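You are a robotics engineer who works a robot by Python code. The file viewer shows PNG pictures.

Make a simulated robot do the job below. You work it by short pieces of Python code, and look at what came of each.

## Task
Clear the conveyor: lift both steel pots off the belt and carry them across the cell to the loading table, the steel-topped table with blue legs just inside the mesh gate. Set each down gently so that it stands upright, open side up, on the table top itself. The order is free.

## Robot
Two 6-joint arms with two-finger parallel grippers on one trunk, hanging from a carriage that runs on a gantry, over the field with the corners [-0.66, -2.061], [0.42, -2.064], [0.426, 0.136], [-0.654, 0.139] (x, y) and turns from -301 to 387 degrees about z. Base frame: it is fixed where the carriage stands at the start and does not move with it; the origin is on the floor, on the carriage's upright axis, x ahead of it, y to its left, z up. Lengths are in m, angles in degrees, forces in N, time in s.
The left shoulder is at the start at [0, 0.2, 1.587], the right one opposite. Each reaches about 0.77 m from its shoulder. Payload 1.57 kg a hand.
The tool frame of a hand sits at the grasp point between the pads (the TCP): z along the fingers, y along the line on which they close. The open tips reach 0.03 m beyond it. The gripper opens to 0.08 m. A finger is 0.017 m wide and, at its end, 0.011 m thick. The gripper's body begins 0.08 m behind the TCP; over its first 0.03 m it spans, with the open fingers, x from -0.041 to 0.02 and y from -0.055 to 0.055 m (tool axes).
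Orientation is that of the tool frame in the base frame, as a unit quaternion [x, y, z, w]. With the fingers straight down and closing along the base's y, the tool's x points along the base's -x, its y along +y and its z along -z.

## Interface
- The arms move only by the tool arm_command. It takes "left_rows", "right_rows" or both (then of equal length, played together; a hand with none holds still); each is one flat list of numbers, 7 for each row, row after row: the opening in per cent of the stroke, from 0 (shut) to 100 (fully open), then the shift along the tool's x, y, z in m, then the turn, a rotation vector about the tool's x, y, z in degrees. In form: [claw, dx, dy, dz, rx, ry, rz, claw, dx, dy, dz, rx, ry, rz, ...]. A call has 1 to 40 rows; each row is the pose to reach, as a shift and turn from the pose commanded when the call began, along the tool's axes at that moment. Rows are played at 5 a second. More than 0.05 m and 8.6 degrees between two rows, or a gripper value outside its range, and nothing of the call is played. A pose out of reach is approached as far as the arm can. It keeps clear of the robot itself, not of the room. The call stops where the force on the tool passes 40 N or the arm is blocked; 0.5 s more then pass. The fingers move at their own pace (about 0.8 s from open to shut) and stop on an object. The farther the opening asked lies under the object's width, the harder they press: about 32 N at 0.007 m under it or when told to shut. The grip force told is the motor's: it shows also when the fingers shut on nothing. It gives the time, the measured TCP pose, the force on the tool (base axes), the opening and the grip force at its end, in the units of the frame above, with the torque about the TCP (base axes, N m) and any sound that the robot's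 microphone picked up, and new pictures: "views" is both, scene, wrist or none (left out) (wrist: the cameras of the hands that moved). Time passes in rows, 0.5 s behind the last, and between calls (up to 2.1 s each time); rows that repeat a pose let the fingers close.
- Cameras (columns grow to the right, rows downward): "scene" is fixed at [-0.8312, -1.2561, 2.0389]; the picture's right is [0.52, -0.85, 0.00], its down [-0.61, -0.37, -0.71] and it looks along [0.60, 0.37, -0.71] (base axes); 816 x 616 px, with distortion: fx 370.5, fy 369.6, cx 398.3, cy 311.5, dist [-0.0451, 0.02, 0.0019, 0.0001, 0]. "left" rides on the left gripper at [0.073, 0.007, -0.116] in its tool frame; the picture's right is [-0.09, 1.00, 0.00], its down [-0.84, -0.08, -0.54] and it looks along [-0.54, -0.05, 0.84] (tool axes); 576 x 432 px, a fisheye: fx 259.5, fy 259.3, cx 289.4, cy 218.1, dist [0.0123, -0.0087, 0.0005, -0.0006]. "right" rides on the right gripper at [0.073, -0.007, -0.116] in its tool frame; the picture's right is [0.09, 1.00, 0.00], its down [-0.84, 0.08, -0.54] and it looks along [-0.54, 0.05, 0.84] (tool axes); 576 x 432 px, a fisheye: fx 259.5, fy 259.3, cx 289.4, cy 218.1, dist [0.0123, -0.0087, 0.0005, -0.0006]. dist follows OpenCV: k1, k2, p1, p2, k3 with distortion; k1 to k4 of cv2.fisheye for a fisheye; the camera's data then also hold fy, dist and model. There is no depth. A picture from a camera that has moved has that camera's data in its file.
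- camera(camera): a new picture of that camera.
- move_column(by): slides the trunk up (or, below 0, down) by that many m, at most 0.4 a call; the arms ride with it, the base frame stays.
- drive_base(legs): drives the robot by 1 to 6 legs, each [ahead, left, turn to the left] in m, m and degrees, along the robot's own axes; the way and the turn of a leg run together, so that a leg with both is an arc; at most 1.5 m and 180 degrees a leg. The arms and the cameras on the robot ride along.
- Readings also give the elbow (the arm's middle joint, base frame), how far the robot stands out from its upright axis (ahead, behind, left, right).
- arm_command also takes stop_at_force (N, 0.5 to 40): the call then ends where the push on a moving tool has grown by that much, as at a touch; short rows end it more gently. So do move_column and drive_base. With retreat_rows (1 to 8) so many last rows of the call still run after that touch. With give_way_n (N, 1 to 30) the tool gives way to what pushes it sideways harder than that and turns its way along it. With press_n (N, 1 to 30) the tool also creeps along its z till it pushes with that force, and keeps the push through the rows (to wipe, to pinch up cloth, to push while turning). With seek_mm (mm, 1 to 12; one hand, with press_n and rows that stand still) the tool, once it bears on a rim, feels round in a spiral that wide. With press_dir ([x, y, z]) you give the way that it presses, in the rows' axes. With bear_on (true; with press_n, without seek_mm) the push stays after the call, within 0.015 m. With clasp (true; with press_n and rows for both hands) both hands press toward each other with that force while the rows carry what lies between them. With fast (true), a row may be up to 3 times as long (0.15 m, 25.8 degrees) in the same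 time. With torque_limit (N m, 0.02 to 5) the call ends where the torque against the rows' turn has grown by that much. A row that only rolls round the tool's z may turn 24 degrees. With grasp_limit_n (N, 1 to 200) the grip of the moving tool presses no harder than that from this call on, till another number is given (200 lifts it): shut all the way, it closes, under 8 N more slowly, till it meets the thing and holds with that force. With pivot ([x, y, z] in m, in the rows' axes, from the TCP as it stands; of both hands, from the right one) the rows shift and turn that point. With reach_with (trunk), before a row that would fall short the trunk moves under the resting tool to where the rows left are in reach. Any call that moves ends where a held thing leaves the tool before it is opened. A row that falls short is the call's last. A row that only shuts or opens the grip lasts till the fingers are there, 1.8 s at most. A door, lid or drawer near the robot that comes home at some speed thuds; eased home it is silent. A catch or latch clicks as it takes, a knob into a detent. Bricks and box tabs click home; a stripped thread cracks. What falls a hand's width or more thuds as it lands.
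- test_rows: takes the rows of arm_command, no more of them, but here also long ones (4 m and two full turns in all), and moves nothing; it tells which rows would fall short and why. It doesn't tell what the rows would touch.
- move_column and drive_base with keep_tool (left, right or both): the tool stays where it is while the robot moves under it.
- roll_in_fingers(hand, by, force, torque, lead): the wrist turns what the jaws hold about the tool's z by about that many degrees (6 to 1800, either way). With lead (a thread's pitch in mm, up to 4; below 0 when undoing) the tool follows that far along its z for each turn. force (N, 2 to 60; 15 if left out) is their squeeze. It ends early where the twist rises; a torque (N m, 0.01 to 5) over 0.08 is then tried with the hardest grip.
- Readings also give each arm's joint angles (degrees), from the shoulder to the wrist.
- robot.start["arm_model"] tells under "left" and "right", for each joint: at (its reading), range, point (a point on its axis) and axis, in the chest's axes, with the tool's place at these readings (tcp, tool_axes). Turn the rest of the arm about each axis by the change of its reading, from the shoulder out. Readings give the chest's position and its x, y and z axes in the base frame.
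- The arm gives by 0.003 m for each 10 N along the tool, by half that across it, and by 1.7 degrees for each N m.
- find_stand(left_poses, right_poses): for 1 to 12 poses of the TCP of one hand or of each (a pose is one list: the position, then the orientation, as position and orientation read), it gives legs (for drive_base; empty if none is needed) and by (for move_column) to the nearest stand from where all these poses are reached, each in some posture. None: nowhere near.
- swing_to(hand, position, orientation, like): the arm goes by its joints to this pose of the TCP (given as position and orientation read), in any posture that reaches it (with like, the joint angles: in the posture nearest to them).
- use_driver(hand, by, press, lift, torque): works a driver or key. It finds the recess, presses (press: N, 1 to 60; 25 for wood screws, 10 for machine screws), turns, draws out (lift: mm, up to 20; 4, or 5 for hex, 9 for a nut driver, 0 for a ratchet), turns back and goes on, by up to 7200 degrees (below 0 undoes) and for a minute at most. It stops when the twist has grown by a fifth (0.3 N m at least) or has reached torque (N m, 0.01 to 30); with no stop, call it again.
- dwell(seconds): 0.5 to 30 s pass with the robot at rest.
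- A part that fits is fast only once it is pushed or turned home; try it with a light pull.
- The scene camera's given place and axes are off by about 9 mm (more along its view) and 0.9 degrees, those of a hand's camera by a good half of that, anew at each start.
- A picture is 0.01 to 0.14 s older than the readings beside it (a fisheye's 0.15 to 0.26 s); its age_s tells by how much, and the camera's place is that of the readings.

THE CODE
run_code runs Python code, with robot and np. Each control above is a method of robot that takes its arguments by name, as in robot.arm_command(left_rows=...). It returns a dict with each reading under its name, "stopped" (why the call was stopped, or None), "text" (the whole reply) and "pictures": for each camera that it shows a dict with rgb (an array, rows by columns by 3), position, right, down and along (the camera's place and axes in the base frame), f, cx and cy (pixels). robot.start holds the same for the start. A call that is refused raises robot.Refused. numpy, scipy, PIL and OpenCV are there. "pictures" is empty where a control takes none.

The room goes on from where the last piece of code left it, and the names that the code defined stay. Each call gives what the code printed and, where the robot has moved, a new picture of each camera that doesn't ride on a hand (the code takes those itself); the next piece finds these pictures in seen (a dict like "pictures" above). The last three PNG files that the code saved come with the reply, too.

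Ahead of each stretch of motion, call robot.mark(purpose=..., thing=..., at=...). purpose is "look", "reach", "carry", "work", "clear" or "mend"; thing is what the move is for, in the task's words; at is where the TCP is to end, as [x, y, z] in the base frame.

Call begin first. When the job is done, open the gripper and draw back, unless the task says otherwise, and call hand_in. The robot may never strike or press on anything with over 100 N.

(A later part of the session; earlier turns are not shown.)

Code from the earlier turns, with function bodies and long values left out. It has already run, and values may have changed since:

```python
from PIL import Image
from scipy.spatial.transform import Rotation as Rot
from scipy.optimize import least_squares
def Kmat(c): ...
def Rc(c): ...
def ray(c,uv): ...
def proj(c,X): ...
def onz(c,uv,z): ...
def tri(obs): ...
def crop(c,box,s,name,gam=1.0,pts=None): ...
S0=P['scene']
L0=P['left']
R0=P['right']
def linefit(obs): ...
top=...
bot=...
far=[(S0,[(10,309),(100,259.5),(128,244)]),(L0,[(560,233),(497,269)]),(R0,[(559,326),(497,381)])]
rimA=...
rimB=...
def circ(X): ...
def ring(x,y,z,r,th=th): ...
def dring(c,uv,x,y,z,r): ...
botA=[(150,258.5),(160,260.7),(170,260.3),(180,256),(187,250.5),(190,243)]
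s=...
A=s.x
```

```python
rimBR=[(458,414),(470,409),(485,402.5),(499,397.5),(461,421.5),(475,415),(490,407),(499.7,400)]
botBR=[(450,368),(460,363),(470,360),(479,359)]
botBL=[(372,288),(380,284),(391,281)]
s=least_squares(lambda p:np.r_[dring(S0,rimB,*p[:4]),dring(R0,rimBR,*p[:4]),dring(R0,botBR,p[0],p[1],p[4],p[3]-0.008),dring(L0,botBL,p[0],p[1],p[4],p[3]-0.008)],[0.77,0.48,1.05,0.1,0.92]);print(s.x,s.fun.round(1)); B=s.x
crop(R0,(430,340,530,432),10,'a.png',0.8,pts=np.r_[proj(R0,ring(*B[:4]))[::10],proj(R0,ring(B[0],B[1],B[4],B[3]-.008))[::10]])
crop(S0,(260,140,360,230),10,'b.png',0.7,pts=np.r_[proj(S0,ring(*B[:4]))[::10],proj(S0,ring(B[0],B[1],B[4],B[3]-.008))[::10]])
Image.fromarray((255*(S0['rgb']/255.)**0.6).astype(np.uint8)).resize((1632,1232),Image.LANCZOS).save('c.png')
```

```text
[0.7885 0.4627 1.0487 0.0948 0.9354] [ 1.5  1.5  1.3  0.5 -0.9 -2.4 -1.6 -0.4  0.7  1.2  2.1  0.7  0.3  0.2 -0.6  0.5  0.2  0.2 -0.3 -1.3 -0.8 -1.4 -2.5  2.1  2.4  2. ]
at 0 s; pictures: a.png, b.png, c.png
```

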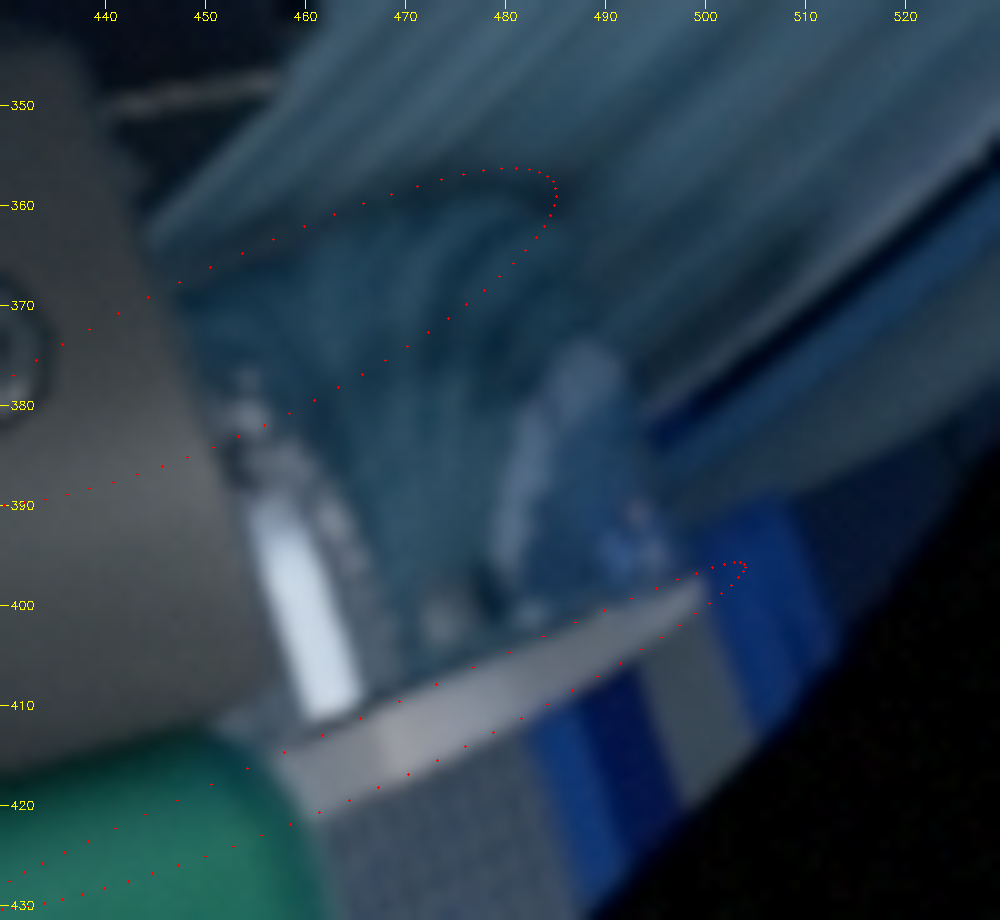

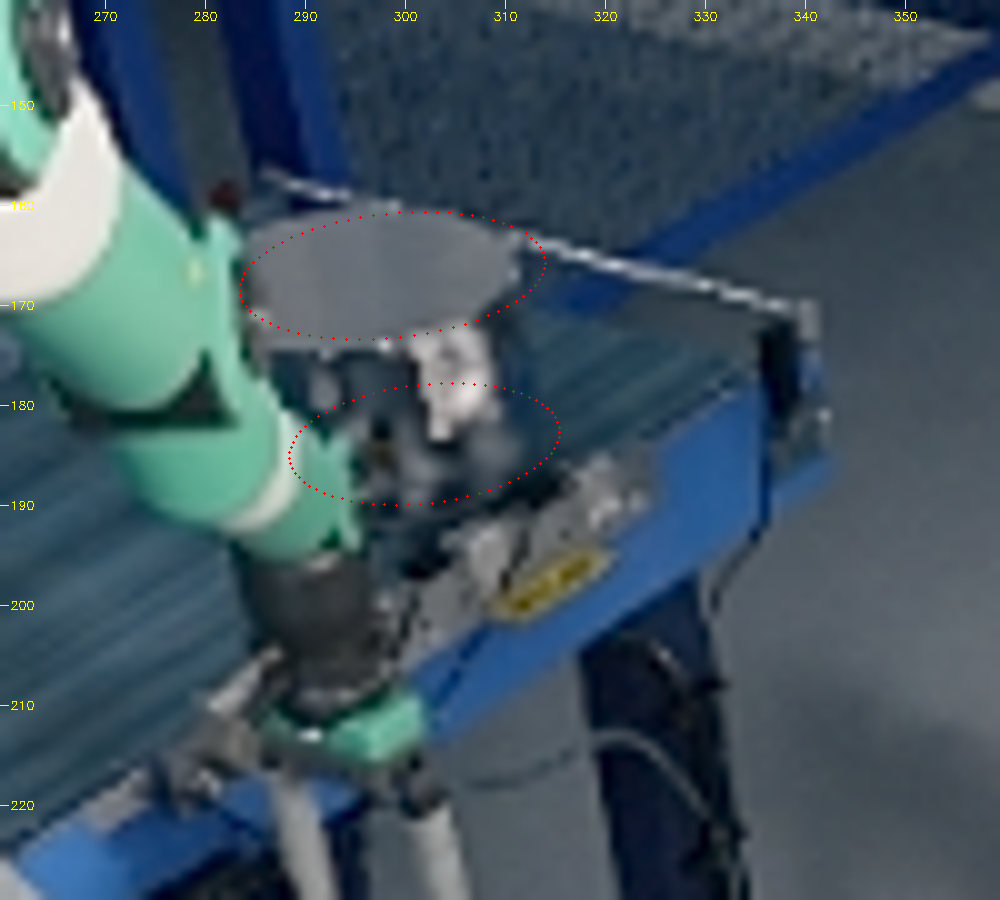

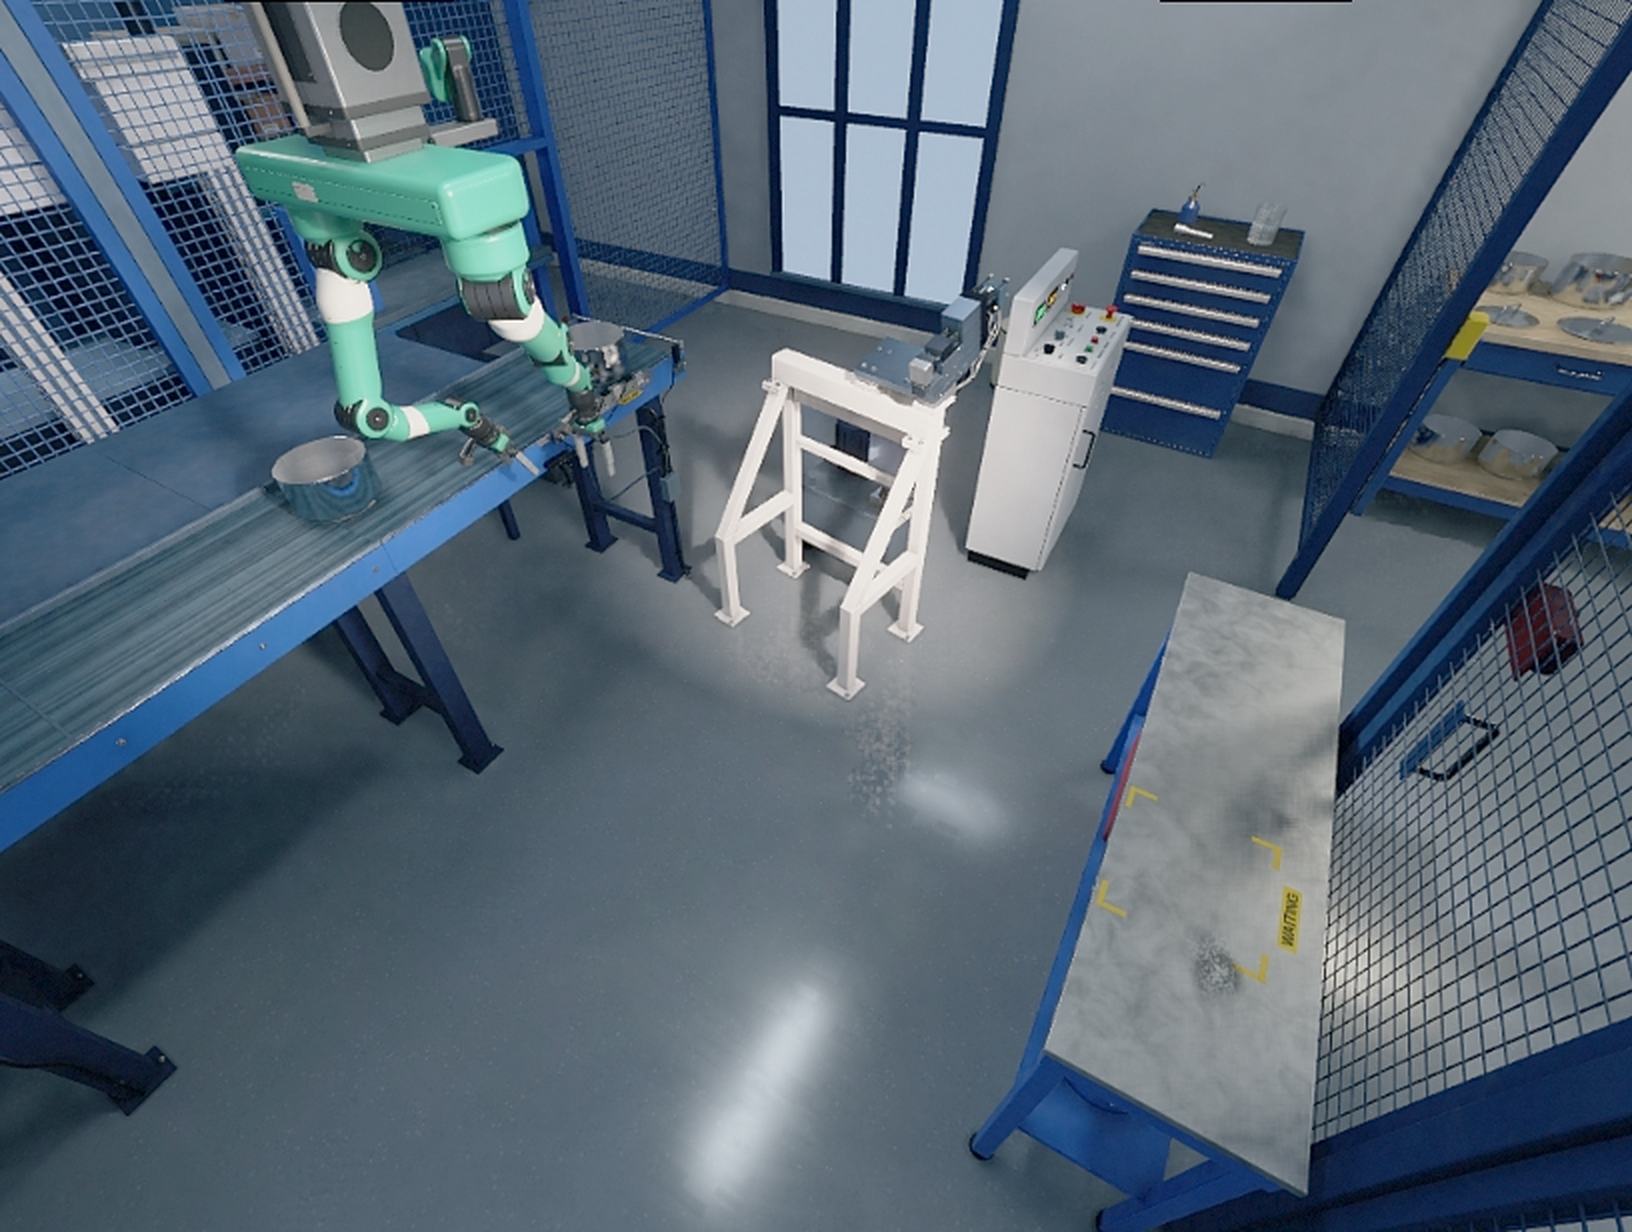

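```python
AM=robot.start['arm_model']
def fk(hand,q):
    m=AM[hand]; R=np.eye(3); t=np.zeros(3)
    for i in range(7):
        ax=np.array(m['axis'][i]); 
        if np.linalg.norm(ax)<.5: continue
        Ri=Rot.from_rotvec(ax/np.linalg.norm(ax)*np.radians(q[i]-m['at'][i])).as_matrix(); p=np.array(m['point'][i])
        t=R@(p-Ri@p)+t; R=R@Ri
    return R@np.array(m['tcp'])+t, R@np.array(m['tool_axes']).T
def ik(hand,p,Rm,q0):
    idx=[0,1,3,4,5,6]
    def f(x):
        q=np.zeros(7);q[idx]=x; a,b=fk(hand,q)
        return np.r_[(a-p)*1000,Rot.from_matrix(b@Rm.T).as_rotvec()*300]
    s=least_squares(f,np.array(q0,float)[idx]); q=np.zeros(7);q[idx]=s.x
    return q,np.abs(s.fun).max()
def Rz(d): return Rot.from_euler('z',d,degrees=True).as_matrix()
def Rtool(psi,t):  # fingers tilted t forward along heading psi, closing across it
    return Rz(psi)@Rot.from_euler('y',180-t,degrees=True).as_matrix()
for t in (20,22,25):
  for r in (0.505,0.517,0.53):
    print(t,r,[ (u,)+tuple(ik('left',np.array([r,0.1996,-u]),Rtool(0,t),[0,35,0,35,0,-50,0])[0][[3,5]].round(0)) for u in (0.51,0.52,0.53)])
potA=np.array([-0.106,0.583]);potB=np.array([0.785,0.468]);RA,RB=0.102,0.090
def stand(h,r=0.518):
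    def f(p):
        L=p+Rz(h)[:2,:2]@[0,.2];Rr=p+Rz(h)[:2,:2]@[0,-.2]
        return [np.linalg.norm(potA-L)-np.hypot(r,RA),np.linalg.norm(potB-Rr)-np.hypot(r,RB)]
    return least_squares(f,[0.3,0.05]).x
for h in (70,76,83,90): print(h,stand(h))
# white stand's top
print(onz(S0,[(397,285),(452,316)],0))
for z in (0.8,0.85,0.9,0.95): print(z,onz(S0,[(389,176),(472,203)],z)[:,:2].round(3).tolist())
```

```text
20 0.505 [(0.51, np.float64(46.0), np.float64(-61.0)), (0.52, np.float64(41.0), np.float64(-57.0)), (0.53, np.float64(35.0), np.float64(-53.0))]
20 0.517 [(0.51, np.float64(37.0), np.float64(-57.0)), (0.52, np.float64(30.0), np.float64(-52.0)), (0.53, np.float64(14.0), np.float64(-42.0))]
20 0.53 [(0.51, np.float64(14.0), np.float64(-45.0)), (0.52, np.float64(14.0), np.float64(-43.0)), (0.53, np.float64(14.0), np.float64(-42.0))]
22 0.505 [(0.51, np.float64(49.0), np.float64(-60.0)), (0.52, np.float64(45.0), np.float64(-57.0)), (0.53, np.float64(39.0), np.float64(-53.0))]
22 0.517 [(0.51, np.float64(41.0), np.float64(-56.0)), (0.52, np.float64(35.0), np.float64(-52.0)), (0.53, np.float64(27.0), np.float64(-46.0))]
22 0.53 [(0.51, np.float64(29.0), np.float64(-50.0)), (0.52, np.float64(14.0), np.float64(-41.0)), (0.53, np.float64(14.0), np.float64(-40.0))]
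25 0.505 [(0.51, np.float64(53.0), np.float64(-58.0)), (0.52, np.float64(49.0), np.float64(-55.0)), (0.53, np.float64(45.0), np.float64(-52.0))]
25 0.517 [(0.51, np.float64(47.0), np.float64(-55.0)), (0.52, np.float64(42.0), np.float64(-52.0)), (0.53, np.float64(35.0), np.float64(-47.0))]
25 0.53 [(0.51, np.float64(37.0), np.float64(-51.0)), (0.52, np.float64(29.0), np.float64(-45.0)), (0.53, np.float64(14.0), np.float64(-36.0))]
70 [0.3612 0.0665]
76 [0.325  0.0628]
83 [0.2801 0.0651]
90 [0.2362 0.0746]
[[ 1.1669 -0.0279  0.    ]
 [ 1.0771 -0.5781  0.    ]]
0.8 [[1.421, 0.196], [1.366, -0.501]]
0.85 [[1.33, 0.137], [1.277, -0.531]]
0.9 [[1.239, 0.078], [1.188, -0.562]]
0.95 [[1.148, 0.02], [1.1, -0.592]]
at 0 s; pictures: none, as the robot has not moved
```

```python
def leg(cur,goal):
    th_=np.radians(goal[2]-cur[2]); d=Rz(-cur[2])[:2,:2]@(np.array(goal[:2])-np.array(cur[:2]))
    k=1 if abs(th_)<1e-6 else (th_/2)/np.sin(th_/2)
    v=k*Rz(-np.degrees(th_)/2)[:2,:2]@d
    return [float(v[0]),float(v[1]),float(np.degrees(th_))]
robot.mark(purpose='reach',thing='both steel pots on the belt',at=[0.0,0.59,1.015])
r=robot.move_column(by=0.045); print(r['text'])
r=robot.drive_base(legs=[leg(r['robot x, y, heading'],(0.28,0.065,83))]); print(r['text']); st=r
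L1=robot.camera(camera='left')['pictures']['left'];R1=robot.camera(camera='right')['pictures']['right']
crop(L1,(0,0,576,432),2,'l.png',0.8);crop(R1,(0,0,576,432),2,'r.png',0.8)
```

```text
time: 1.2
left_position: [0.2276, 0.1996, 1.0453]
left_orientation: [0.001, 0.969, 0.0, 0.248]
left_force: [0.2, -0.4, 1.1]
left_ft_torque: [-0.02, 0.05, -0.01]
left_width: 0.0798
left_gripper_force: 0.0
left_joint angles: [0.0, -24.3, 0.0, 97.2, 0.0, -44.3, 0.0]
left_elbow: [-0.0944, 0.2012, 1.3406]
right_position: [0.3344, 0.0253, 1.0458]
right_orientation: [-0.001, 1.0, 0.0, 0.0]
right_force: [-0.2, 0.6, 0.1]
right_ft_torque: [0.01, -0.06, 0.0]
right_width: 0.0801
right_gripper_force: 0.1
right_joint angles: [-33.9, 42.7, 0.0, 12.2, 0.0, -54.9, 33.9]
right_elbow: [0.1919, -0.0722, 1.432]
trunk travel left (down, up): [-0.632, 0.004]
robot x, y, heading: [0.0017, 0.004, -0.1]
stands out: [0.385, 0.15, 0.263, 0.287]
chest position: [-0.0017, -0.0001, 1.6327]
chest axes: [[1.0, 0.0, -0.0001], [0.0, 1.0, 0.0], [0.0001, 0.0, 1.0]]
time: 5.1
left_position: [0.1106, 0.3125, 1.045]
left_orientation: [-0.639, 0.729, 0.164, 0.186]
left_force: [-0.4, -0.5, -0.4]
left_ft_torque: [0.02, 0.0, -0.02]
left_width: 0.0798
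left_gripper_force: 0.0
left_joint angles: [0.0, -24.3, 0.0, 97.3, 0.0, -44.3, 0.1]
left_elbow: [0.0654, -0.0069, 1.342]
right_position: [0.2969, 0.395, 1.0461]
right_orientation: [-0.659, 0.752, 0.001, 0.001]
right_force: [0.5, 0.4, 0.2]
right_ft_torque: [-0.01, 0.0, 0.01]
right_width: 0.0801
right_gripper_force: 0.1
right_joint angles: [-33.9, 42.4, 0.0, 13.0, 0.0, -55.2, 33.9]
right_elbow: [0.3693, 0.2396, 1.4311]
trunk travel left (down, up): [-0.632, 0.004]
robot x, y, heading: [0.2777, 0.0605, 82.3]
stands out: [0.385, 0.15, 0.263, 0.287]
chest position: [0.277, 0.0594, 1.6328]
chest axes: [[0.1311, 0.9914, -0.0001], [-0.9914, 0.1311, 0.0], [0.0, 0.0001, 1.0]]
cut short: leg 1
at 5 s; pictures: scene, l.png, r.png
```

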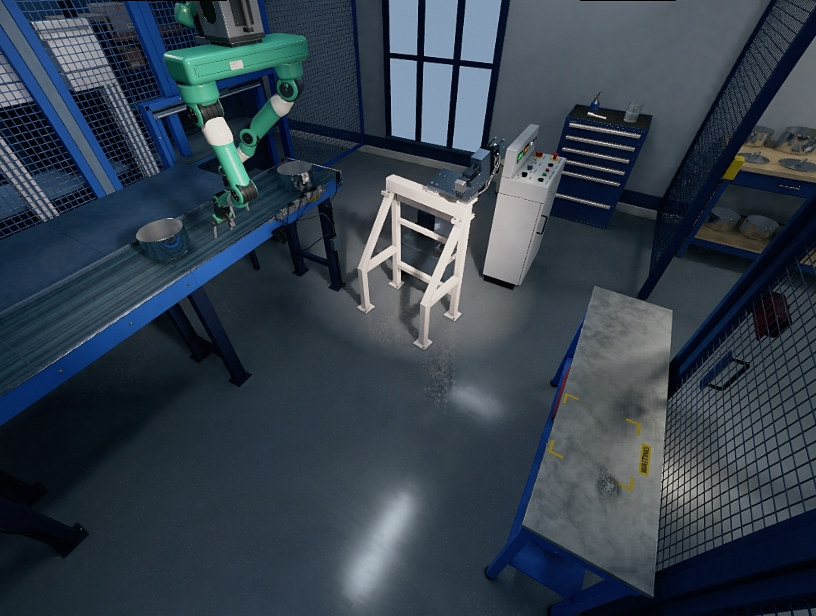

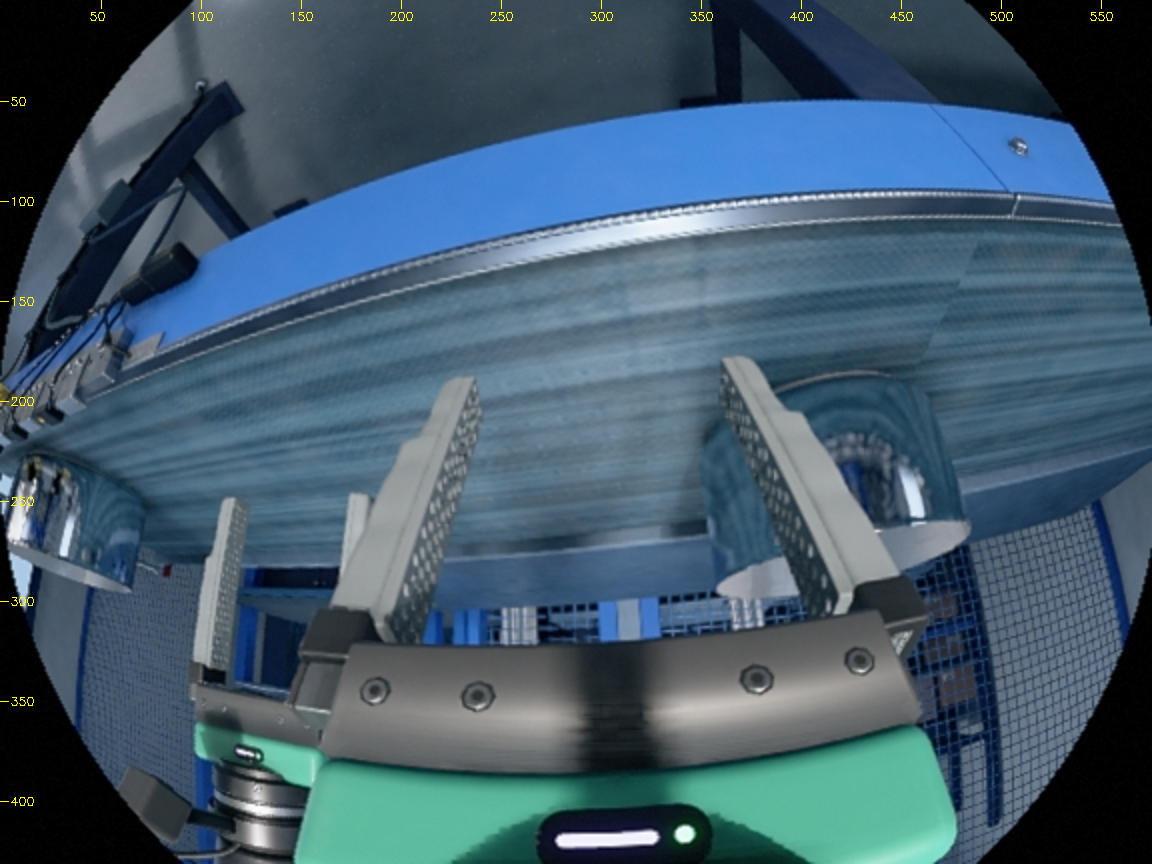

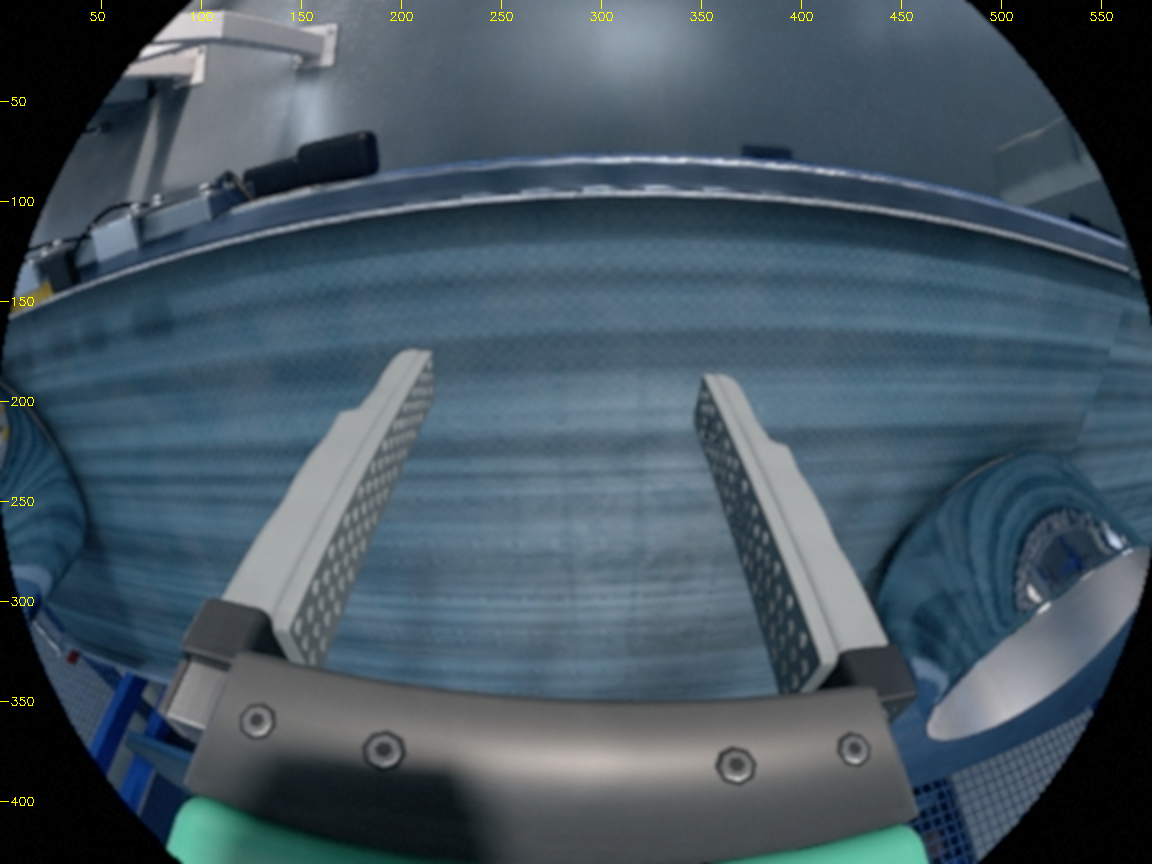

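```python
S1=seen['scene']
def ov(c,p,zb=0.92): return np.r_[proj(c,ring(*p[:4]))[::8],proj(c,ring(p[0],p[1],zb,p[3]-.008))[::8]]
crop(L1,(340,170,500,310),7,'a.png',0.8,pts=ov(L1,A))
crop(R1,(430,215,576,385),6,'b.png',0.8,pts=ov(R1,A))
crop(L1,(0,210,90,305),10,'c.png',0.8,pts=ov(L1,B))
```

```text
at 5 s; pictures: a.png, b.png, c.png
```

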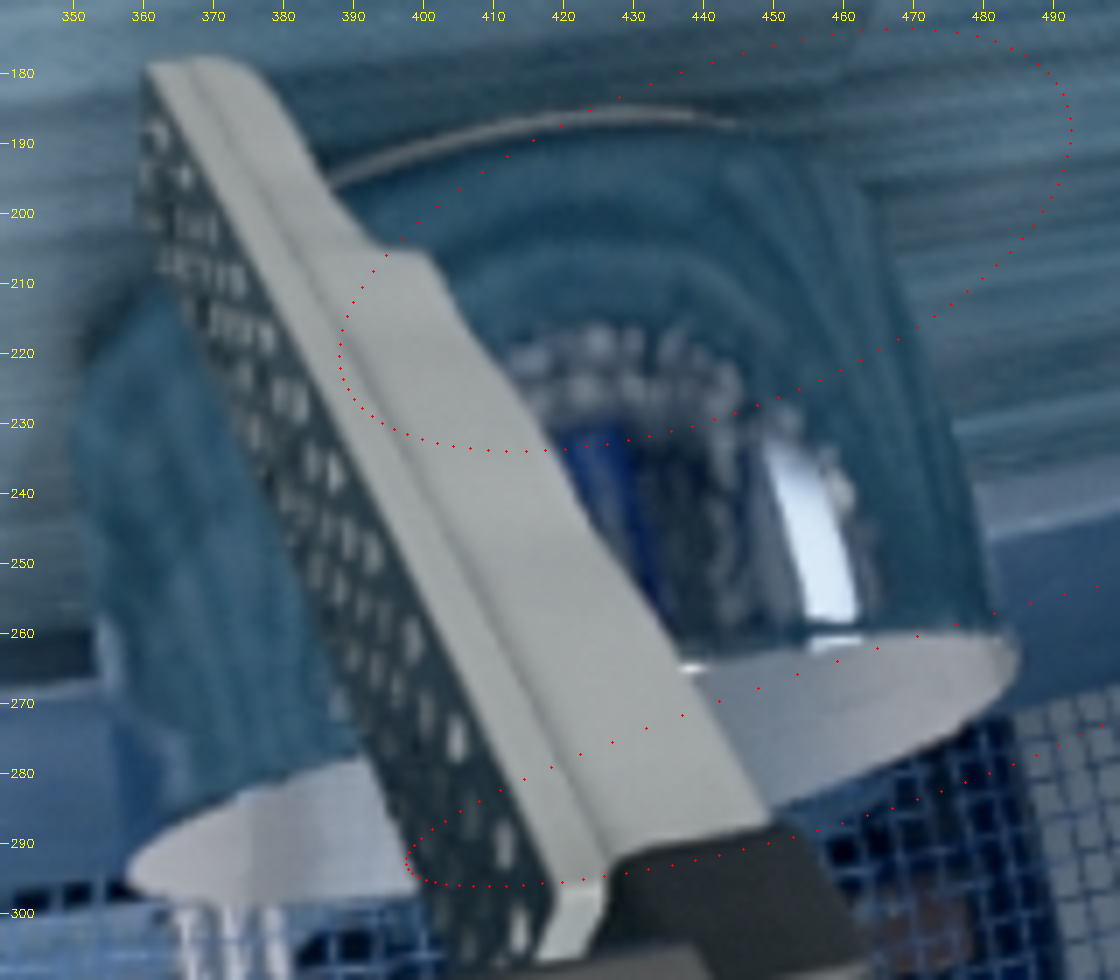

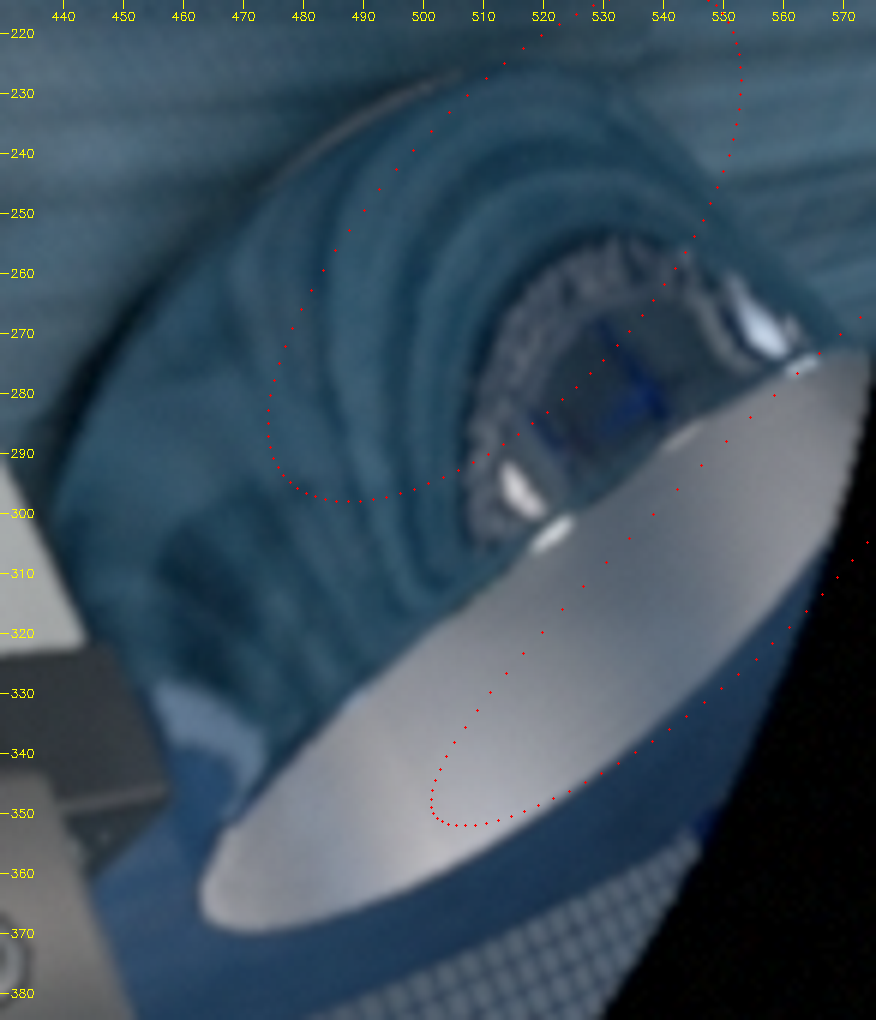

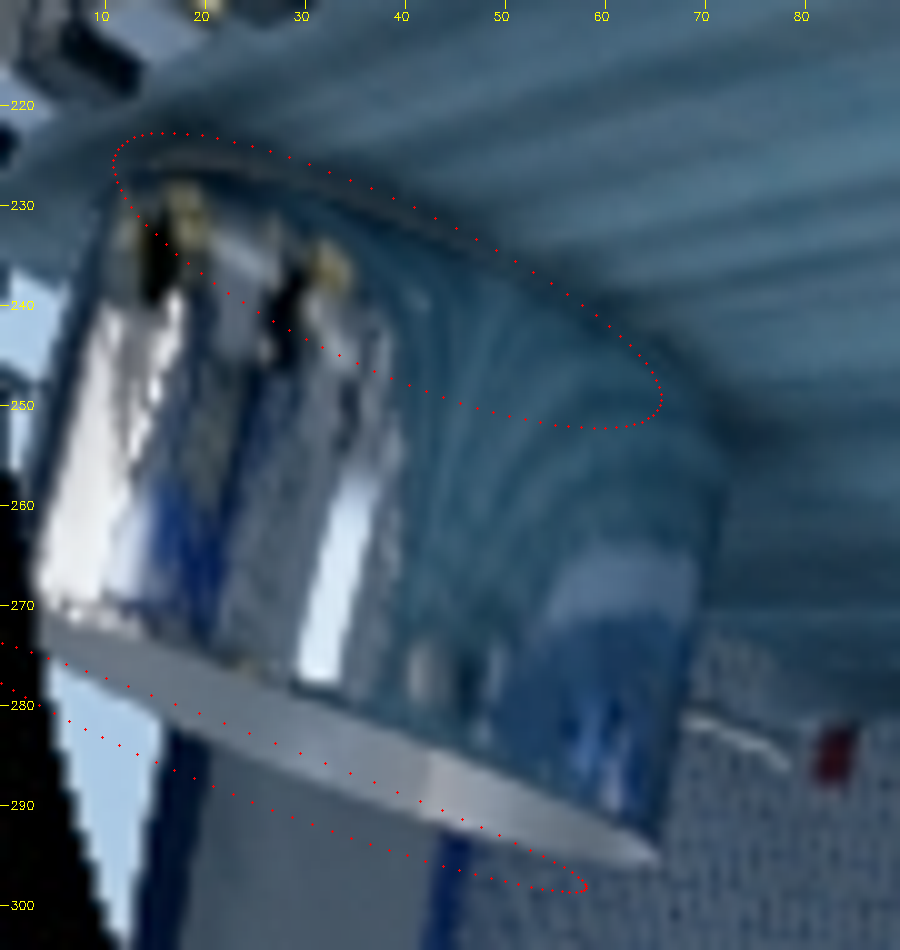

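```python
def adj(c,e):
    c=dict(c); R=Rc(c); c['position']=c['position']+e[3:6]@R
    R2=Rot.from_rotvec(e[:3]).as_matrix()@R; c['right'],c['down'],c['along']=R2; return c
obsA_rim=[('l',L1,[(358,294.5),(362,289.5),(370,284.5),(380,280.5),(390,277.3),(440,264),(455,261.3),(470,260),(481,260.3),(485,263.5),(482,269),(472,275.5),(460,281.3),(450,285.3),(398,297),(385,298.3),(370,298.5),(361,297)]),
 ('r',R1,[(462.7,364),(467,353),(478,340),(490,329),(505,316),(520,303.5),(540,288),(560,275.5),(570,272.5),(566,305.5),(555,319),(540,334),(520,349.5),(500,361),(482,368),(470,369.5),(465,368)]),('s',S0,rimA)]
obsA_bot=[('l',L1,[(388,195.5),(400,190),(415,186),(430,184.5),(443,186)]),('r',R1,[(473,244),(485,235),(500,228),(450,270)]),('s',S0,botA[1:5])]
obsB_rim=[('l',L1,[(5,270),(20,275),(35,281),(50,287.3),(62,293.3),(65.5,295.5),(58,295.5),(45,293),(30,287.5),(17,281.7),(5,276)]),('r',R0,rimBR),('s',S0,rimB)]
obsB_bot=[('l',L1,[(17,224.5),(30,227),(45,233.5),(60,241.5)]),('r',R0,botBR),('l',L0,botBL)]
ptobs=[[('s',S0,(365.5,308)),('l',L0,(257.5,100)),('r',R0,(279,192))],[('s',S0,(422,344)),('l',L0,(148,103)),('r',R0,(167,168))]]
lineobs=[('s',*top[0]),('l',*top[1]),('r',*top[2])]
def bundle(x0=None):
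    def un(x): return x[:4],x[4:8],x[8],x[9],{'l':x[10:16],'r':x[16:22],'s':x[22:28]},x[28:34].reshape(2,3),x[34:37]
    def f(x):
        a,b,zb,dr,E,pts,ln=un(x); out=[]
        for o,p in((obsA_rim,a),(obsB_rim,b)):
            for k,c,uv in o: out+=list(dring(adj(c,E[k]),uv,*p)/0.6)
        for o,p in((obsA_bot,a),(obsB_bot,b)):
            for k,c,uv in o: out+=list(dring(adj(c,E[k]),uv,p[0],p[1],zb,p[3]-dr)/1.2)
        for o,p in zip(ptobs,pts):
            for k,c,uv in o: out+=list((proj(adj(c,E[k]),p)[0]-uv)/1.5)
            out.append((p[2]-0.01)/0.005)
        for k,c,uv in lineobs:
            c=adj(c,E[k]); n=np.cross(np.array([0,ln[0],ln[1]])-c['position'],[1,ln[2],0]); out+=list(ray(c,uv)@n/np.linalg.norm(n)*c['f']/1.5)
        for k,sr,stt in(('l',.35,.003),('r',.35,.003),('s',.55,.006)): out+=list(E[k][:3]/np.radians(sr))+list(E[k][3:]/stt)
        out.append((dr-.008)/.003)
        return np.array(out)
    if x0 is None: x0=np.r_[-0.08,0.63,1.02,0.11,0.8,0.5,1.03,0.1,0.9,0.008,np.zeros(18),0.82,0.03,0.01,0.73,-0.52,0.01,0.335,0.92,0.01]
    s=least_squares(f,x0,loss='soft_l1',x_scale=0.01); return s,un(s.x)
sol,(A,B,zb,dr,E,_,ln)=bundle()
print(A,B,zb,dr,ln,np.sqrt((sol.fun**2).mean()));print({k:(np.degrees(v[:3]),v[3:]) for k,v in E.items()}); print(sol.fun.round(1))
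```

```text
[-0.0424  0.6113  1.0376  0.1103] [0.8541 0.4943 1.036  0.1096] 0.9149217896757227 0.0072993117335752545 [ 0.3361  0.9198 -0.0074] 0.6487886177074954
{'l': (array([0.1392, 0.0547, 0.1367]), array([-0.0071,  0.0012, -0.0063])), 'r': (array([-0.1323,  0.2099, -0.0867]), array([0.0018, 0.0023, 0.0069])), 's': (array([-0.1925, -0.664 , -1.3595]), array([ 0.0017, -0.0008,  0.0019]))}
[-0.3 -0.3  0.7  0.6  0.1  0.1 -0.1 -0.9 -0.7 -0.9  0.3  0.1  0.3  0.5 -0.9 -1.  -0.9 -0.7 -0.2  0.4  0.6 -0.1 -0.3 -0.1  0.4  0.6  0.4  1.   0.5
  0.4  0.5  0.5  0.7  0.4  0.   0.6  0.4 -0.4 -0.3 -0.  -0.2 -0.1  0.2 -0.1 -0.3 -0.   0.   0.6  0.6 -0.4 -0.8 -0.9  0.3  0.3 -0.1 -0.4 -0.9  0.3
 -0.   1.1  0.4 -0.1  0.6  0.7  0.5  0.6  0.3  0.  -0.1  0.2  0.  -2.3 -0.4  0.6  0.6 -0.5 -0.3 -0.3  0.   0.3 -0.4 -1.  -1.  -0.1  0.3  0.4  0.1
  0.4  0.4 -0.5 -0.1  0.   0.7  0.3 -0.   1.   0.8  0.3  0.3 -0.7  0.1 -0.1 -0.4  0.  -0.9 -1.6 -0.3 -0.3 -1.  -0.4  0.4  0.6 -0.1  0.  -0.8 -0.7
  0.6  0.5 -0.6 -0.2 -0.   0.2  0.1 -0.1 -0.4 -0.6  0.4  0.1  0.1  0.4 -0.1 -0.4  0.1  0.4  0.2  0.4 -2.4  0.4 -2.1 -0.4  0.6 -0.2  0.6  0.8  2.3
 -0.3 -1.2 -2.5  0.3 -0.1  0.3 -0.2]
at 5 s; pictures: none, as the robot has not moved
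```

```python
def pose(st,h): return np.array(st[h+'_position']),Rot.from_quat(st[h+'_orientation']).as_matrix()
def chest(st): 
    R=np.array(st['chest axes']).T; U,_,V=np.linalg.svd(R); return np.array(st['chest position']),U@V
def mkrows(p0,R0_,poses,claw):
    out=[]; claw=np.broadcast_to(claw,(len(poses),))
    for (p,R),c in zip(poses,claw):
        out+=[float(c)]+list(map(float,R0_.T@(p-p0)))+list(map(float,np.degrees(Rot.from_matrix(R0_.T@R).as_rotvec())))
    return out
def ease(n): 
    s=np.arange(1,n+1)/n; return 0.5*(s*s*(3-2*s))+0.5*(1-np.cos(np.pi*s))/2
potA=A[:2];potB=B[:2];RA=RB=0.105; TILT=22; RR=0.517; UNDER=0.522
h0=82.4
g=stand(h0,RR); print('stand',g)
def arm_yaw(g,h,pot,side):
    sh=g+Rz(h)[:2,:2]@[0,.2*side]; d=pot-sh
    return np.degrees(np.arctan2(d[1],d[0]))-side*np.degrees(np.arcsin(0.105/np.linalg.norm(d)))-h
psiL=arm_yaw(g,h0,potA,1);psiR=arm_yaw(g,h0,potB,-1);print(psiL,psiR)
cp,cR=chest(st)
def polar(side,psi,r,u,t): 
    return np.array([r*np.cos(np.radians(psi)),.1996*side+r*np.sin(np.radians(psi)),-u]),Rtool(psi,t)
def W(pr): return cp+cR@pr[0],cR@pr[1]
n=15; S=ease(n)
from scipy.interpolate import PchipInterpolator as PI
Lp=[];Rp=[]
fu=PI([0,.35,.7,1],[.5878,.545,.525,UNDER]); ft=PI([0,.4,.7,1],[28.7,34,33,TILT])
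qR0=np.array(st['right_joint angles']); qR1,_=ik('right',*polar(-1,psiR,RR,UNDER,TILT),[18,38,0,35,0,-52,0]); print(qR1)
q=np.array(st['left_joint angles'])
for s in S:
    pl=polar(1,psiL*s,0.228+(RR-0.228)*s,float(fu(s)),float(ft(s))); Lp.append(W(pl)); q,e=ik('left',*pl,q)
    pr=fk('right',qR0+(qR1-qR0)*s); Rp.append(W(pr))
    print(Lp[-1][0],q.round(0),Rp[-1][0])
lr=mkrows(*pose(st,'left'),Lp,100);rr=mkrows(*pose(st,'right'),Rp,100)
print(robot.test_rows(left_rows=lr,right_rows=rr)['text'])
```

```text
stand [0.347  0.0931]
17.36205027444052 -16.757272566305957
[ 16.7655  39.1417   0.      34.1509   0.0046 -51.2953  -0.0107]
[0.1086 0.315  1.0468] [  0. -24.   0.  98.  -0. -44.   0.] [0.2984 0.3985 1.0461]
[0.1074 0.3251 1.0519] [  1. -23.   0.  98.  -0. -45.   0.] [0.3078 0.4076 1.0476]
[0.1051 0.341  1.0597] [  2. -21.   0.  98.  -0. -46.   0.] [0.3234 0.4213 1.0501]
[0.1012 0.3619 1.0692] [  3. -19.   0.  99.  -0. -47.   0.] [0.3453 0.4382 1.0535]
[0.0955 0.3867 1.079 ] [  4. -16.   0.  98.  -0. -49.   0.] [0.3734 0.4565 1.0579]
[0.0876 0.4142 1.0877] [  6. -12.   0.  96.  -0. -51.   0.] [0.4073 0.4745 1.0632]
[0.0775 0.4432 1.0953] [  8.  -6.   0.  93.  -0. -53.   0.] [0.4459 0.4903 1.0692]
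[0.0654 0.4725 1.102 ] [ 10.  -1.   0.  89.  -0. -55.   0.] [0.4875 0.5027 1.0759]
[0.0517 0.5008 1.1066] [ 11.   5.   0.  84.  -0. -55.   0.] [0.5303 0.5107 1.0829]
[0.0373 0.527  1.1085] [ 13.  11.   0.  77.  -0. -55.   0.] [0.5718 0.5144 1.0899]
[0.0232 0.5499 1.1096] [ 14.  17.   0.  69.  -0. -56.   0.] [0.6097 0.5144 1.0965]
[0.0104 0.5688 1.1103] [ 16.  25.   0.  59.  -0. -56.  -0.] [0.6419 0.5119 1.1023]
[0.     0.583  1.1107] [ 17.  31.   0.  48.  -0. -55.  -0.] [0.6665 0.5084 1.1068]
[-0.0067  0.5919  1.1107] [ 17.  37.   0.  39.  -0. -53.  -0.] [0.6821 0.5055 1.1097]
[-0.0091  0.5949  1.1107] [ 17.  39.   0.  34.  -0. -51.  -0.] [0.6875 0.5044 1.1108]
left hand would fall short: row 12 (row 12: joint 5 at its end (1 is at the shoulder); short by 0.022 m and 3.0 degrees; another posture of the arm reaches the last pose; with reach_with the robot looks for a place from which the rows are in reach)
at 5 s; pictures: scene
```

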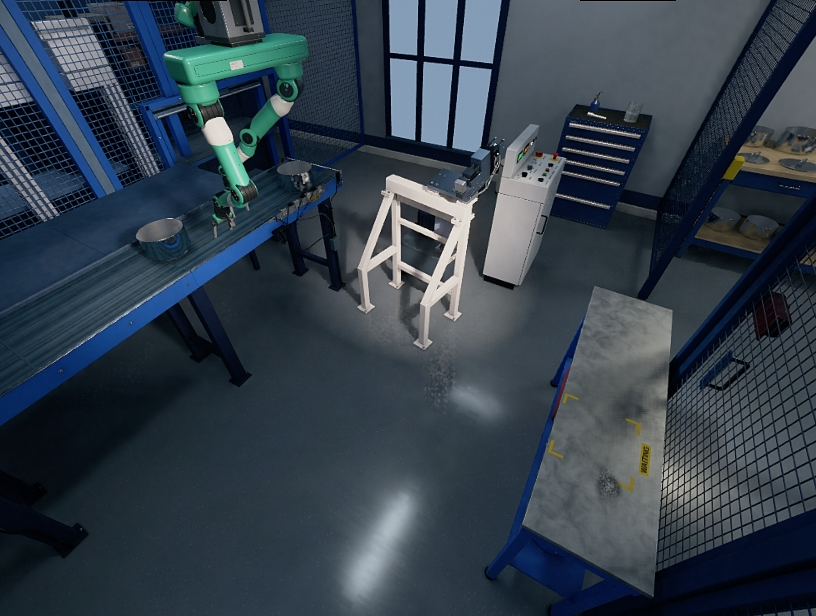

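```python
fu=PI([0,.35,.7,1],[.5878,.550,.532,UNDER]); ft=PI([0,.4,.7,1],[28.7,35,35,TILT])
Lp=[];q=np.array(st['left_joint angles'])
for s in S:
    pl=polar(1,psiL*s,0.228+(RR-0.228)*s,float(fu(s)),float(ft(s))); Lp.append(W(pl)); q,e=ik('left',*pl,q); print(Lp[-1][0],q[5].round(1))
lr=mkrows(*pose(st,'left'),Lp,100)
t=robot.test_rows(left_rows=lr,right_rows=rr)['text'];print(t)
if 'short' not in t or 'no row' in t.lower():
    robot.mark(purpose='reach',thing='rims of both steel pots',at=[0.062,0.625,1.005])
    st=robot.arm_command(left_rows=lr,right_rows=rr,views='wrist');print(st['text'])
    L2=robot.camera(camera='left')['pictures']['left'];R2=robot.camera(camera='right')['pictures']['right']
    crop(L2,(0,0,576,432),2,'l.png',0.8,pts=ov(adj(L2,E['l']),A,zb));crop(R2,(0,0,576,432),2,'r.png',0.8,pts=ov(adj(R2,E['r']),B,zb))
```

```text
[0.1086 0.315  1.0466] -44.4
[0.1074 0.3251 1.0511] -44.7
[0.1051 0.341  1.058 ] -45.3
[0.1012 0.3619 1.0663] -45.9
[0.0955 0.3867 1.0749] -46.8
[0.0876 0.4142 1.0827] -48.1
[0.0775 0.4432 1.089 ] -49.8
[0.0654 0.4725 1.0943] -50.8
[0.0517 0.5008 1.0988] -50.9
[0.0373 0.527  1.1025] -50.8
[0.0232 0.5499 1.1056] -52.8
[0.0104 0.5688 1.108 ] -54.5
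[0.     0.583  1.1095] -54.4
[-0.0067  0.5919  1.1104] -52.6
[-0.0091  0.5949  1.1107] -51.2
every row is in reach
time: 8.6
left_position: [-0.0108, 0.5944, 1.1106]
left_orientation: [0.75, -0.633, -0.146, -0.125]
left_force: [0.8, 0.2, -0.9]
left_ft_torque: [0.0, 0.0, -0.01]
left_width: 0.0798
left_gripper_force: 0.2
left_joint angles: [17.6, 38.8, 0.0, 34.8, 0.3, -51.5, -0.4]
left_elbow: [0.0452, 0.2946, 1.4183]
right_position: [0.6873, 0.5047, 1.1106]
right_orientation: [-0.531, 0.826, 0.104, 0.16]
right_force: [0.0, 0.8, 0.1]
right_ft_torque: [-0.01, 0.03, -0.02]
right_width: 0.0801
right_gripper_force: 0.1
right_joint angles: [16.6, 39.2, 0.0, 33.8, 0.1, -51.1, 0.1]
right_elbow: [0.5631, 0.234, 1.4209]
left joints allow a turn about the tool's z of: [170.0, -170.0]
right joints allow a turn about the tool's z of: [170.0, -170.0]
trunk travel left (down, up): [-0.632, 0.004]
robot x, y, heading: [0.2777, 0.0606, 82.3]
stands out: [0.527, 0.094, 0.409, 0.402]
chest position: [0.277, 0.0594, 1.6327]
chest axes: [[0.1311, 0.9914, 0.0], [-0.9914, 0.1311, 0.0], [0.0, 0.0, 1.0]]
at 9 s; pictures: scene, l.png, r.png
```

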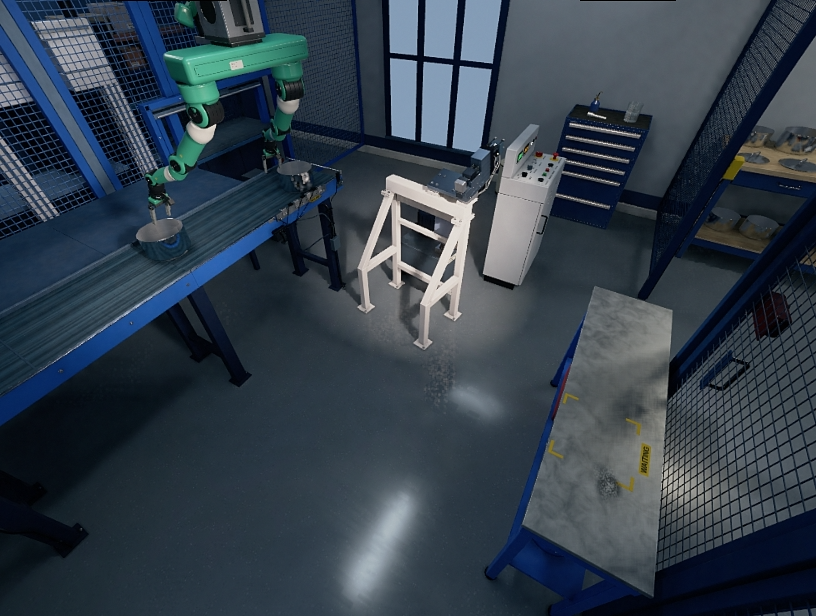

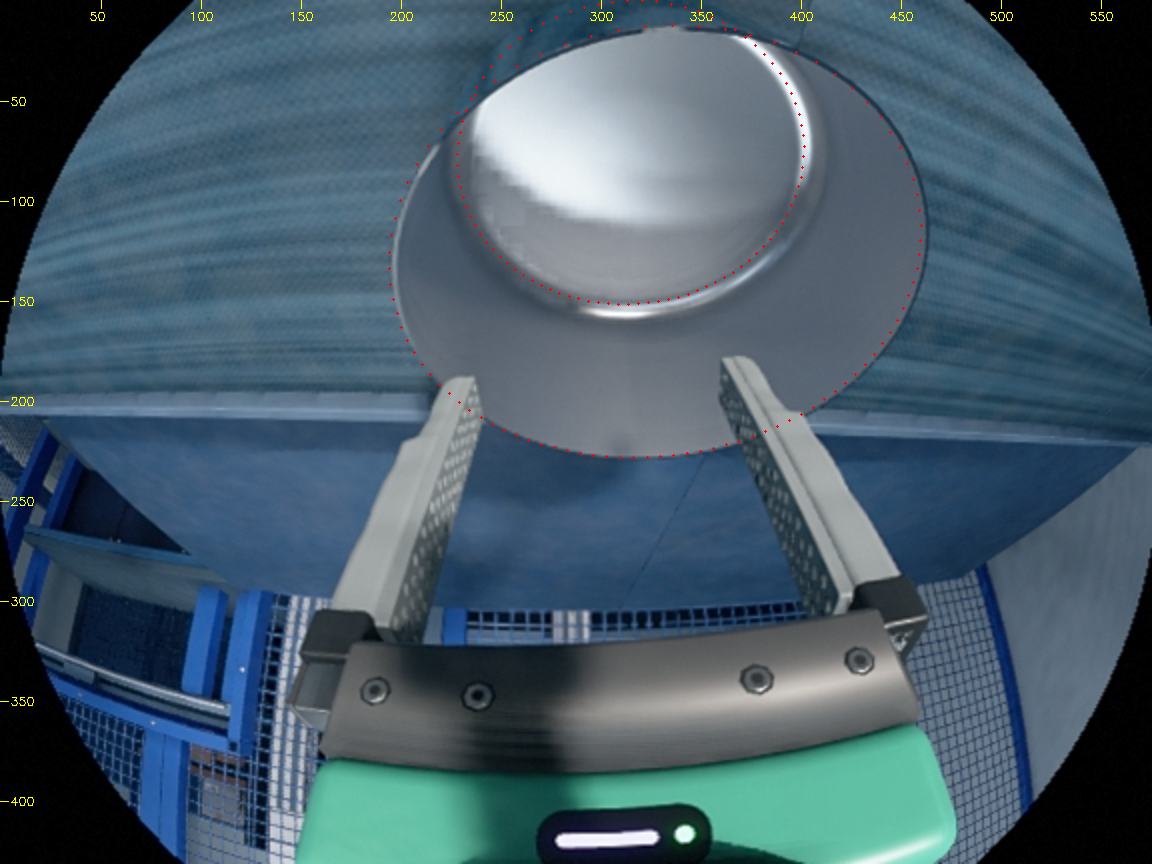

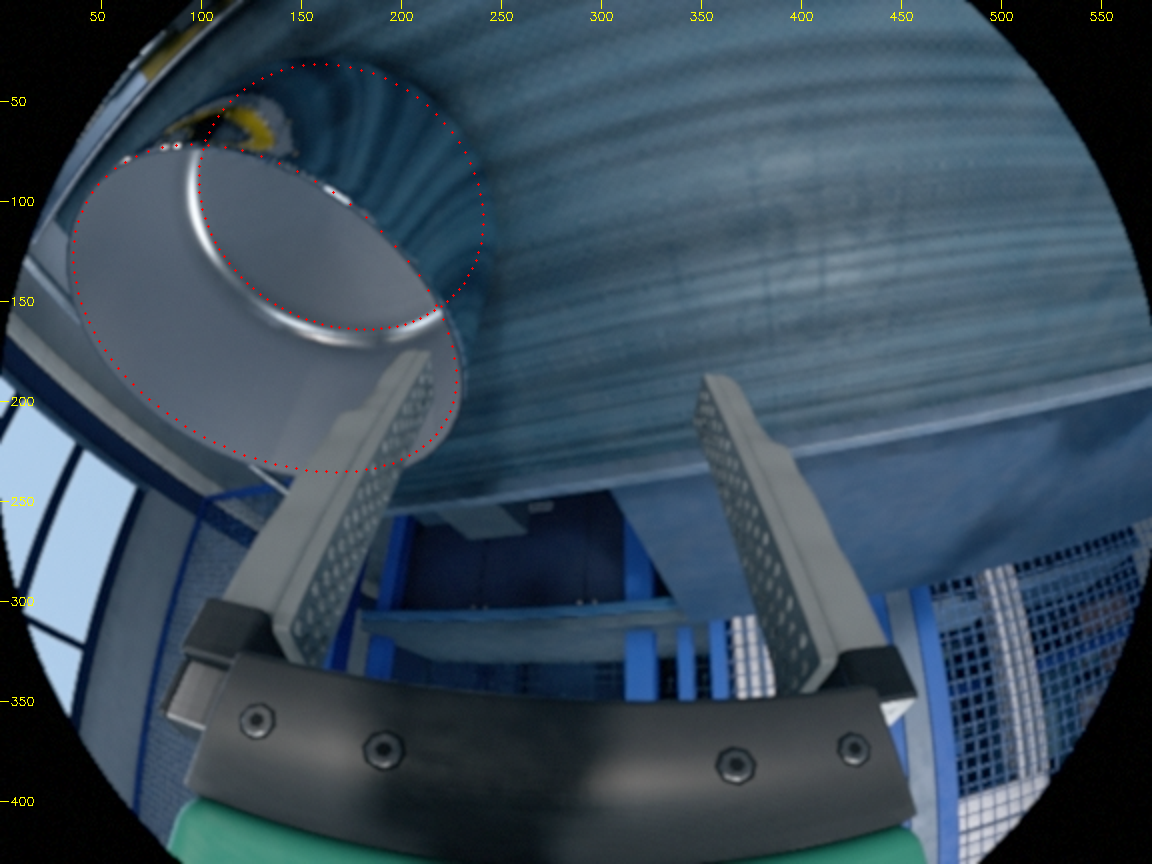

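```python
from scipy.ndimage import map_coordinates, gaussian_filter
def edges(c,cadj,X,w=5,keep=lambda p:True,thr=2.0):
    q=proj(cadj,X); tn=np.gradient(q,axis=0); tn/=np.linalg.norm(tn,axis=1)[:,None]; nn=np.c_[tn[:,1],-tn[:,0]]
    im=gaussian_filter(c['rgb'].astype(float),(0.7,0.7,0)); out=[]; s=np.arange(-w,w+.01,.25)
    for p,n_ in list(zip(q,nn))[::12]:
        if not(5<p[0]<570 and 5<p[1]<426 and keep(p)): continue
        xy=p+s[:,None]*n_
        v=np.stack([map_coordinates(im[...,k],[xy[:,1],xy[:,0]],order=1) for k in range(3)],1)
        ch=v[:,0]-v[:,2]
        gq=np.abs(np.gradient(ch,.25)); i=gq.argmax()
        if gq[i]>thr and 0<i<len(s)-1: out.append(xy[i])
    return np.array(out)
eL=edges(L2,adj(L2,E['l']),ring(*A),keep=lambda p:not(p[1]>180 and (212<p[0]<245 or 355<p[0]<408)))
eR=edges(R2,adj(R2,E['r']),ring(*B),keep=lambda p:not(p[1]>215 and 135<p[0]<210) and not (p[1]<85 and p[0]<155))
crop(L2,(180,0,480,240),4,'a.png',0.9,pts=eL);crop(R2,(20,20,260,250),5,'b.png',0.9,pts=eR)
obsA_rim.append(('l',L2,eL));obsB_rim.append(('r',R2,eR))
sol,(A,B,zb,dr,E,_,ln)=bundle(sol.x)
print(A,B,zb,dr,ln,np.sqrt((sol.fun**2).mean()));print({k:(np.degrees(v[:3]),v[3:]) for k,v in E.items()})
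```

```text
[-0.044   0.6108  1.0392  0.1114] [0.8546 0.4939 1.0388 0.1124] 0.9178495800973022 0.005967215491325176 [ 0.3321  0.9228 -0.0029] 0.8566932274983501
{'l': (array([ 0.4478, -0.1399,  0.2463]), array([-0.0083,  0.0002, -0.008 ])), 'r': (array([-0.0448,  0.0762, -0.0561]), array([0.0009, 0.0018, 0.0052])), 's': (array([-0.2783, -0.6666, -1.339 ]), array([ 0.0032,  0.002 , -0.0017]))}
at 9 s; pictures: a.png, b.png
```

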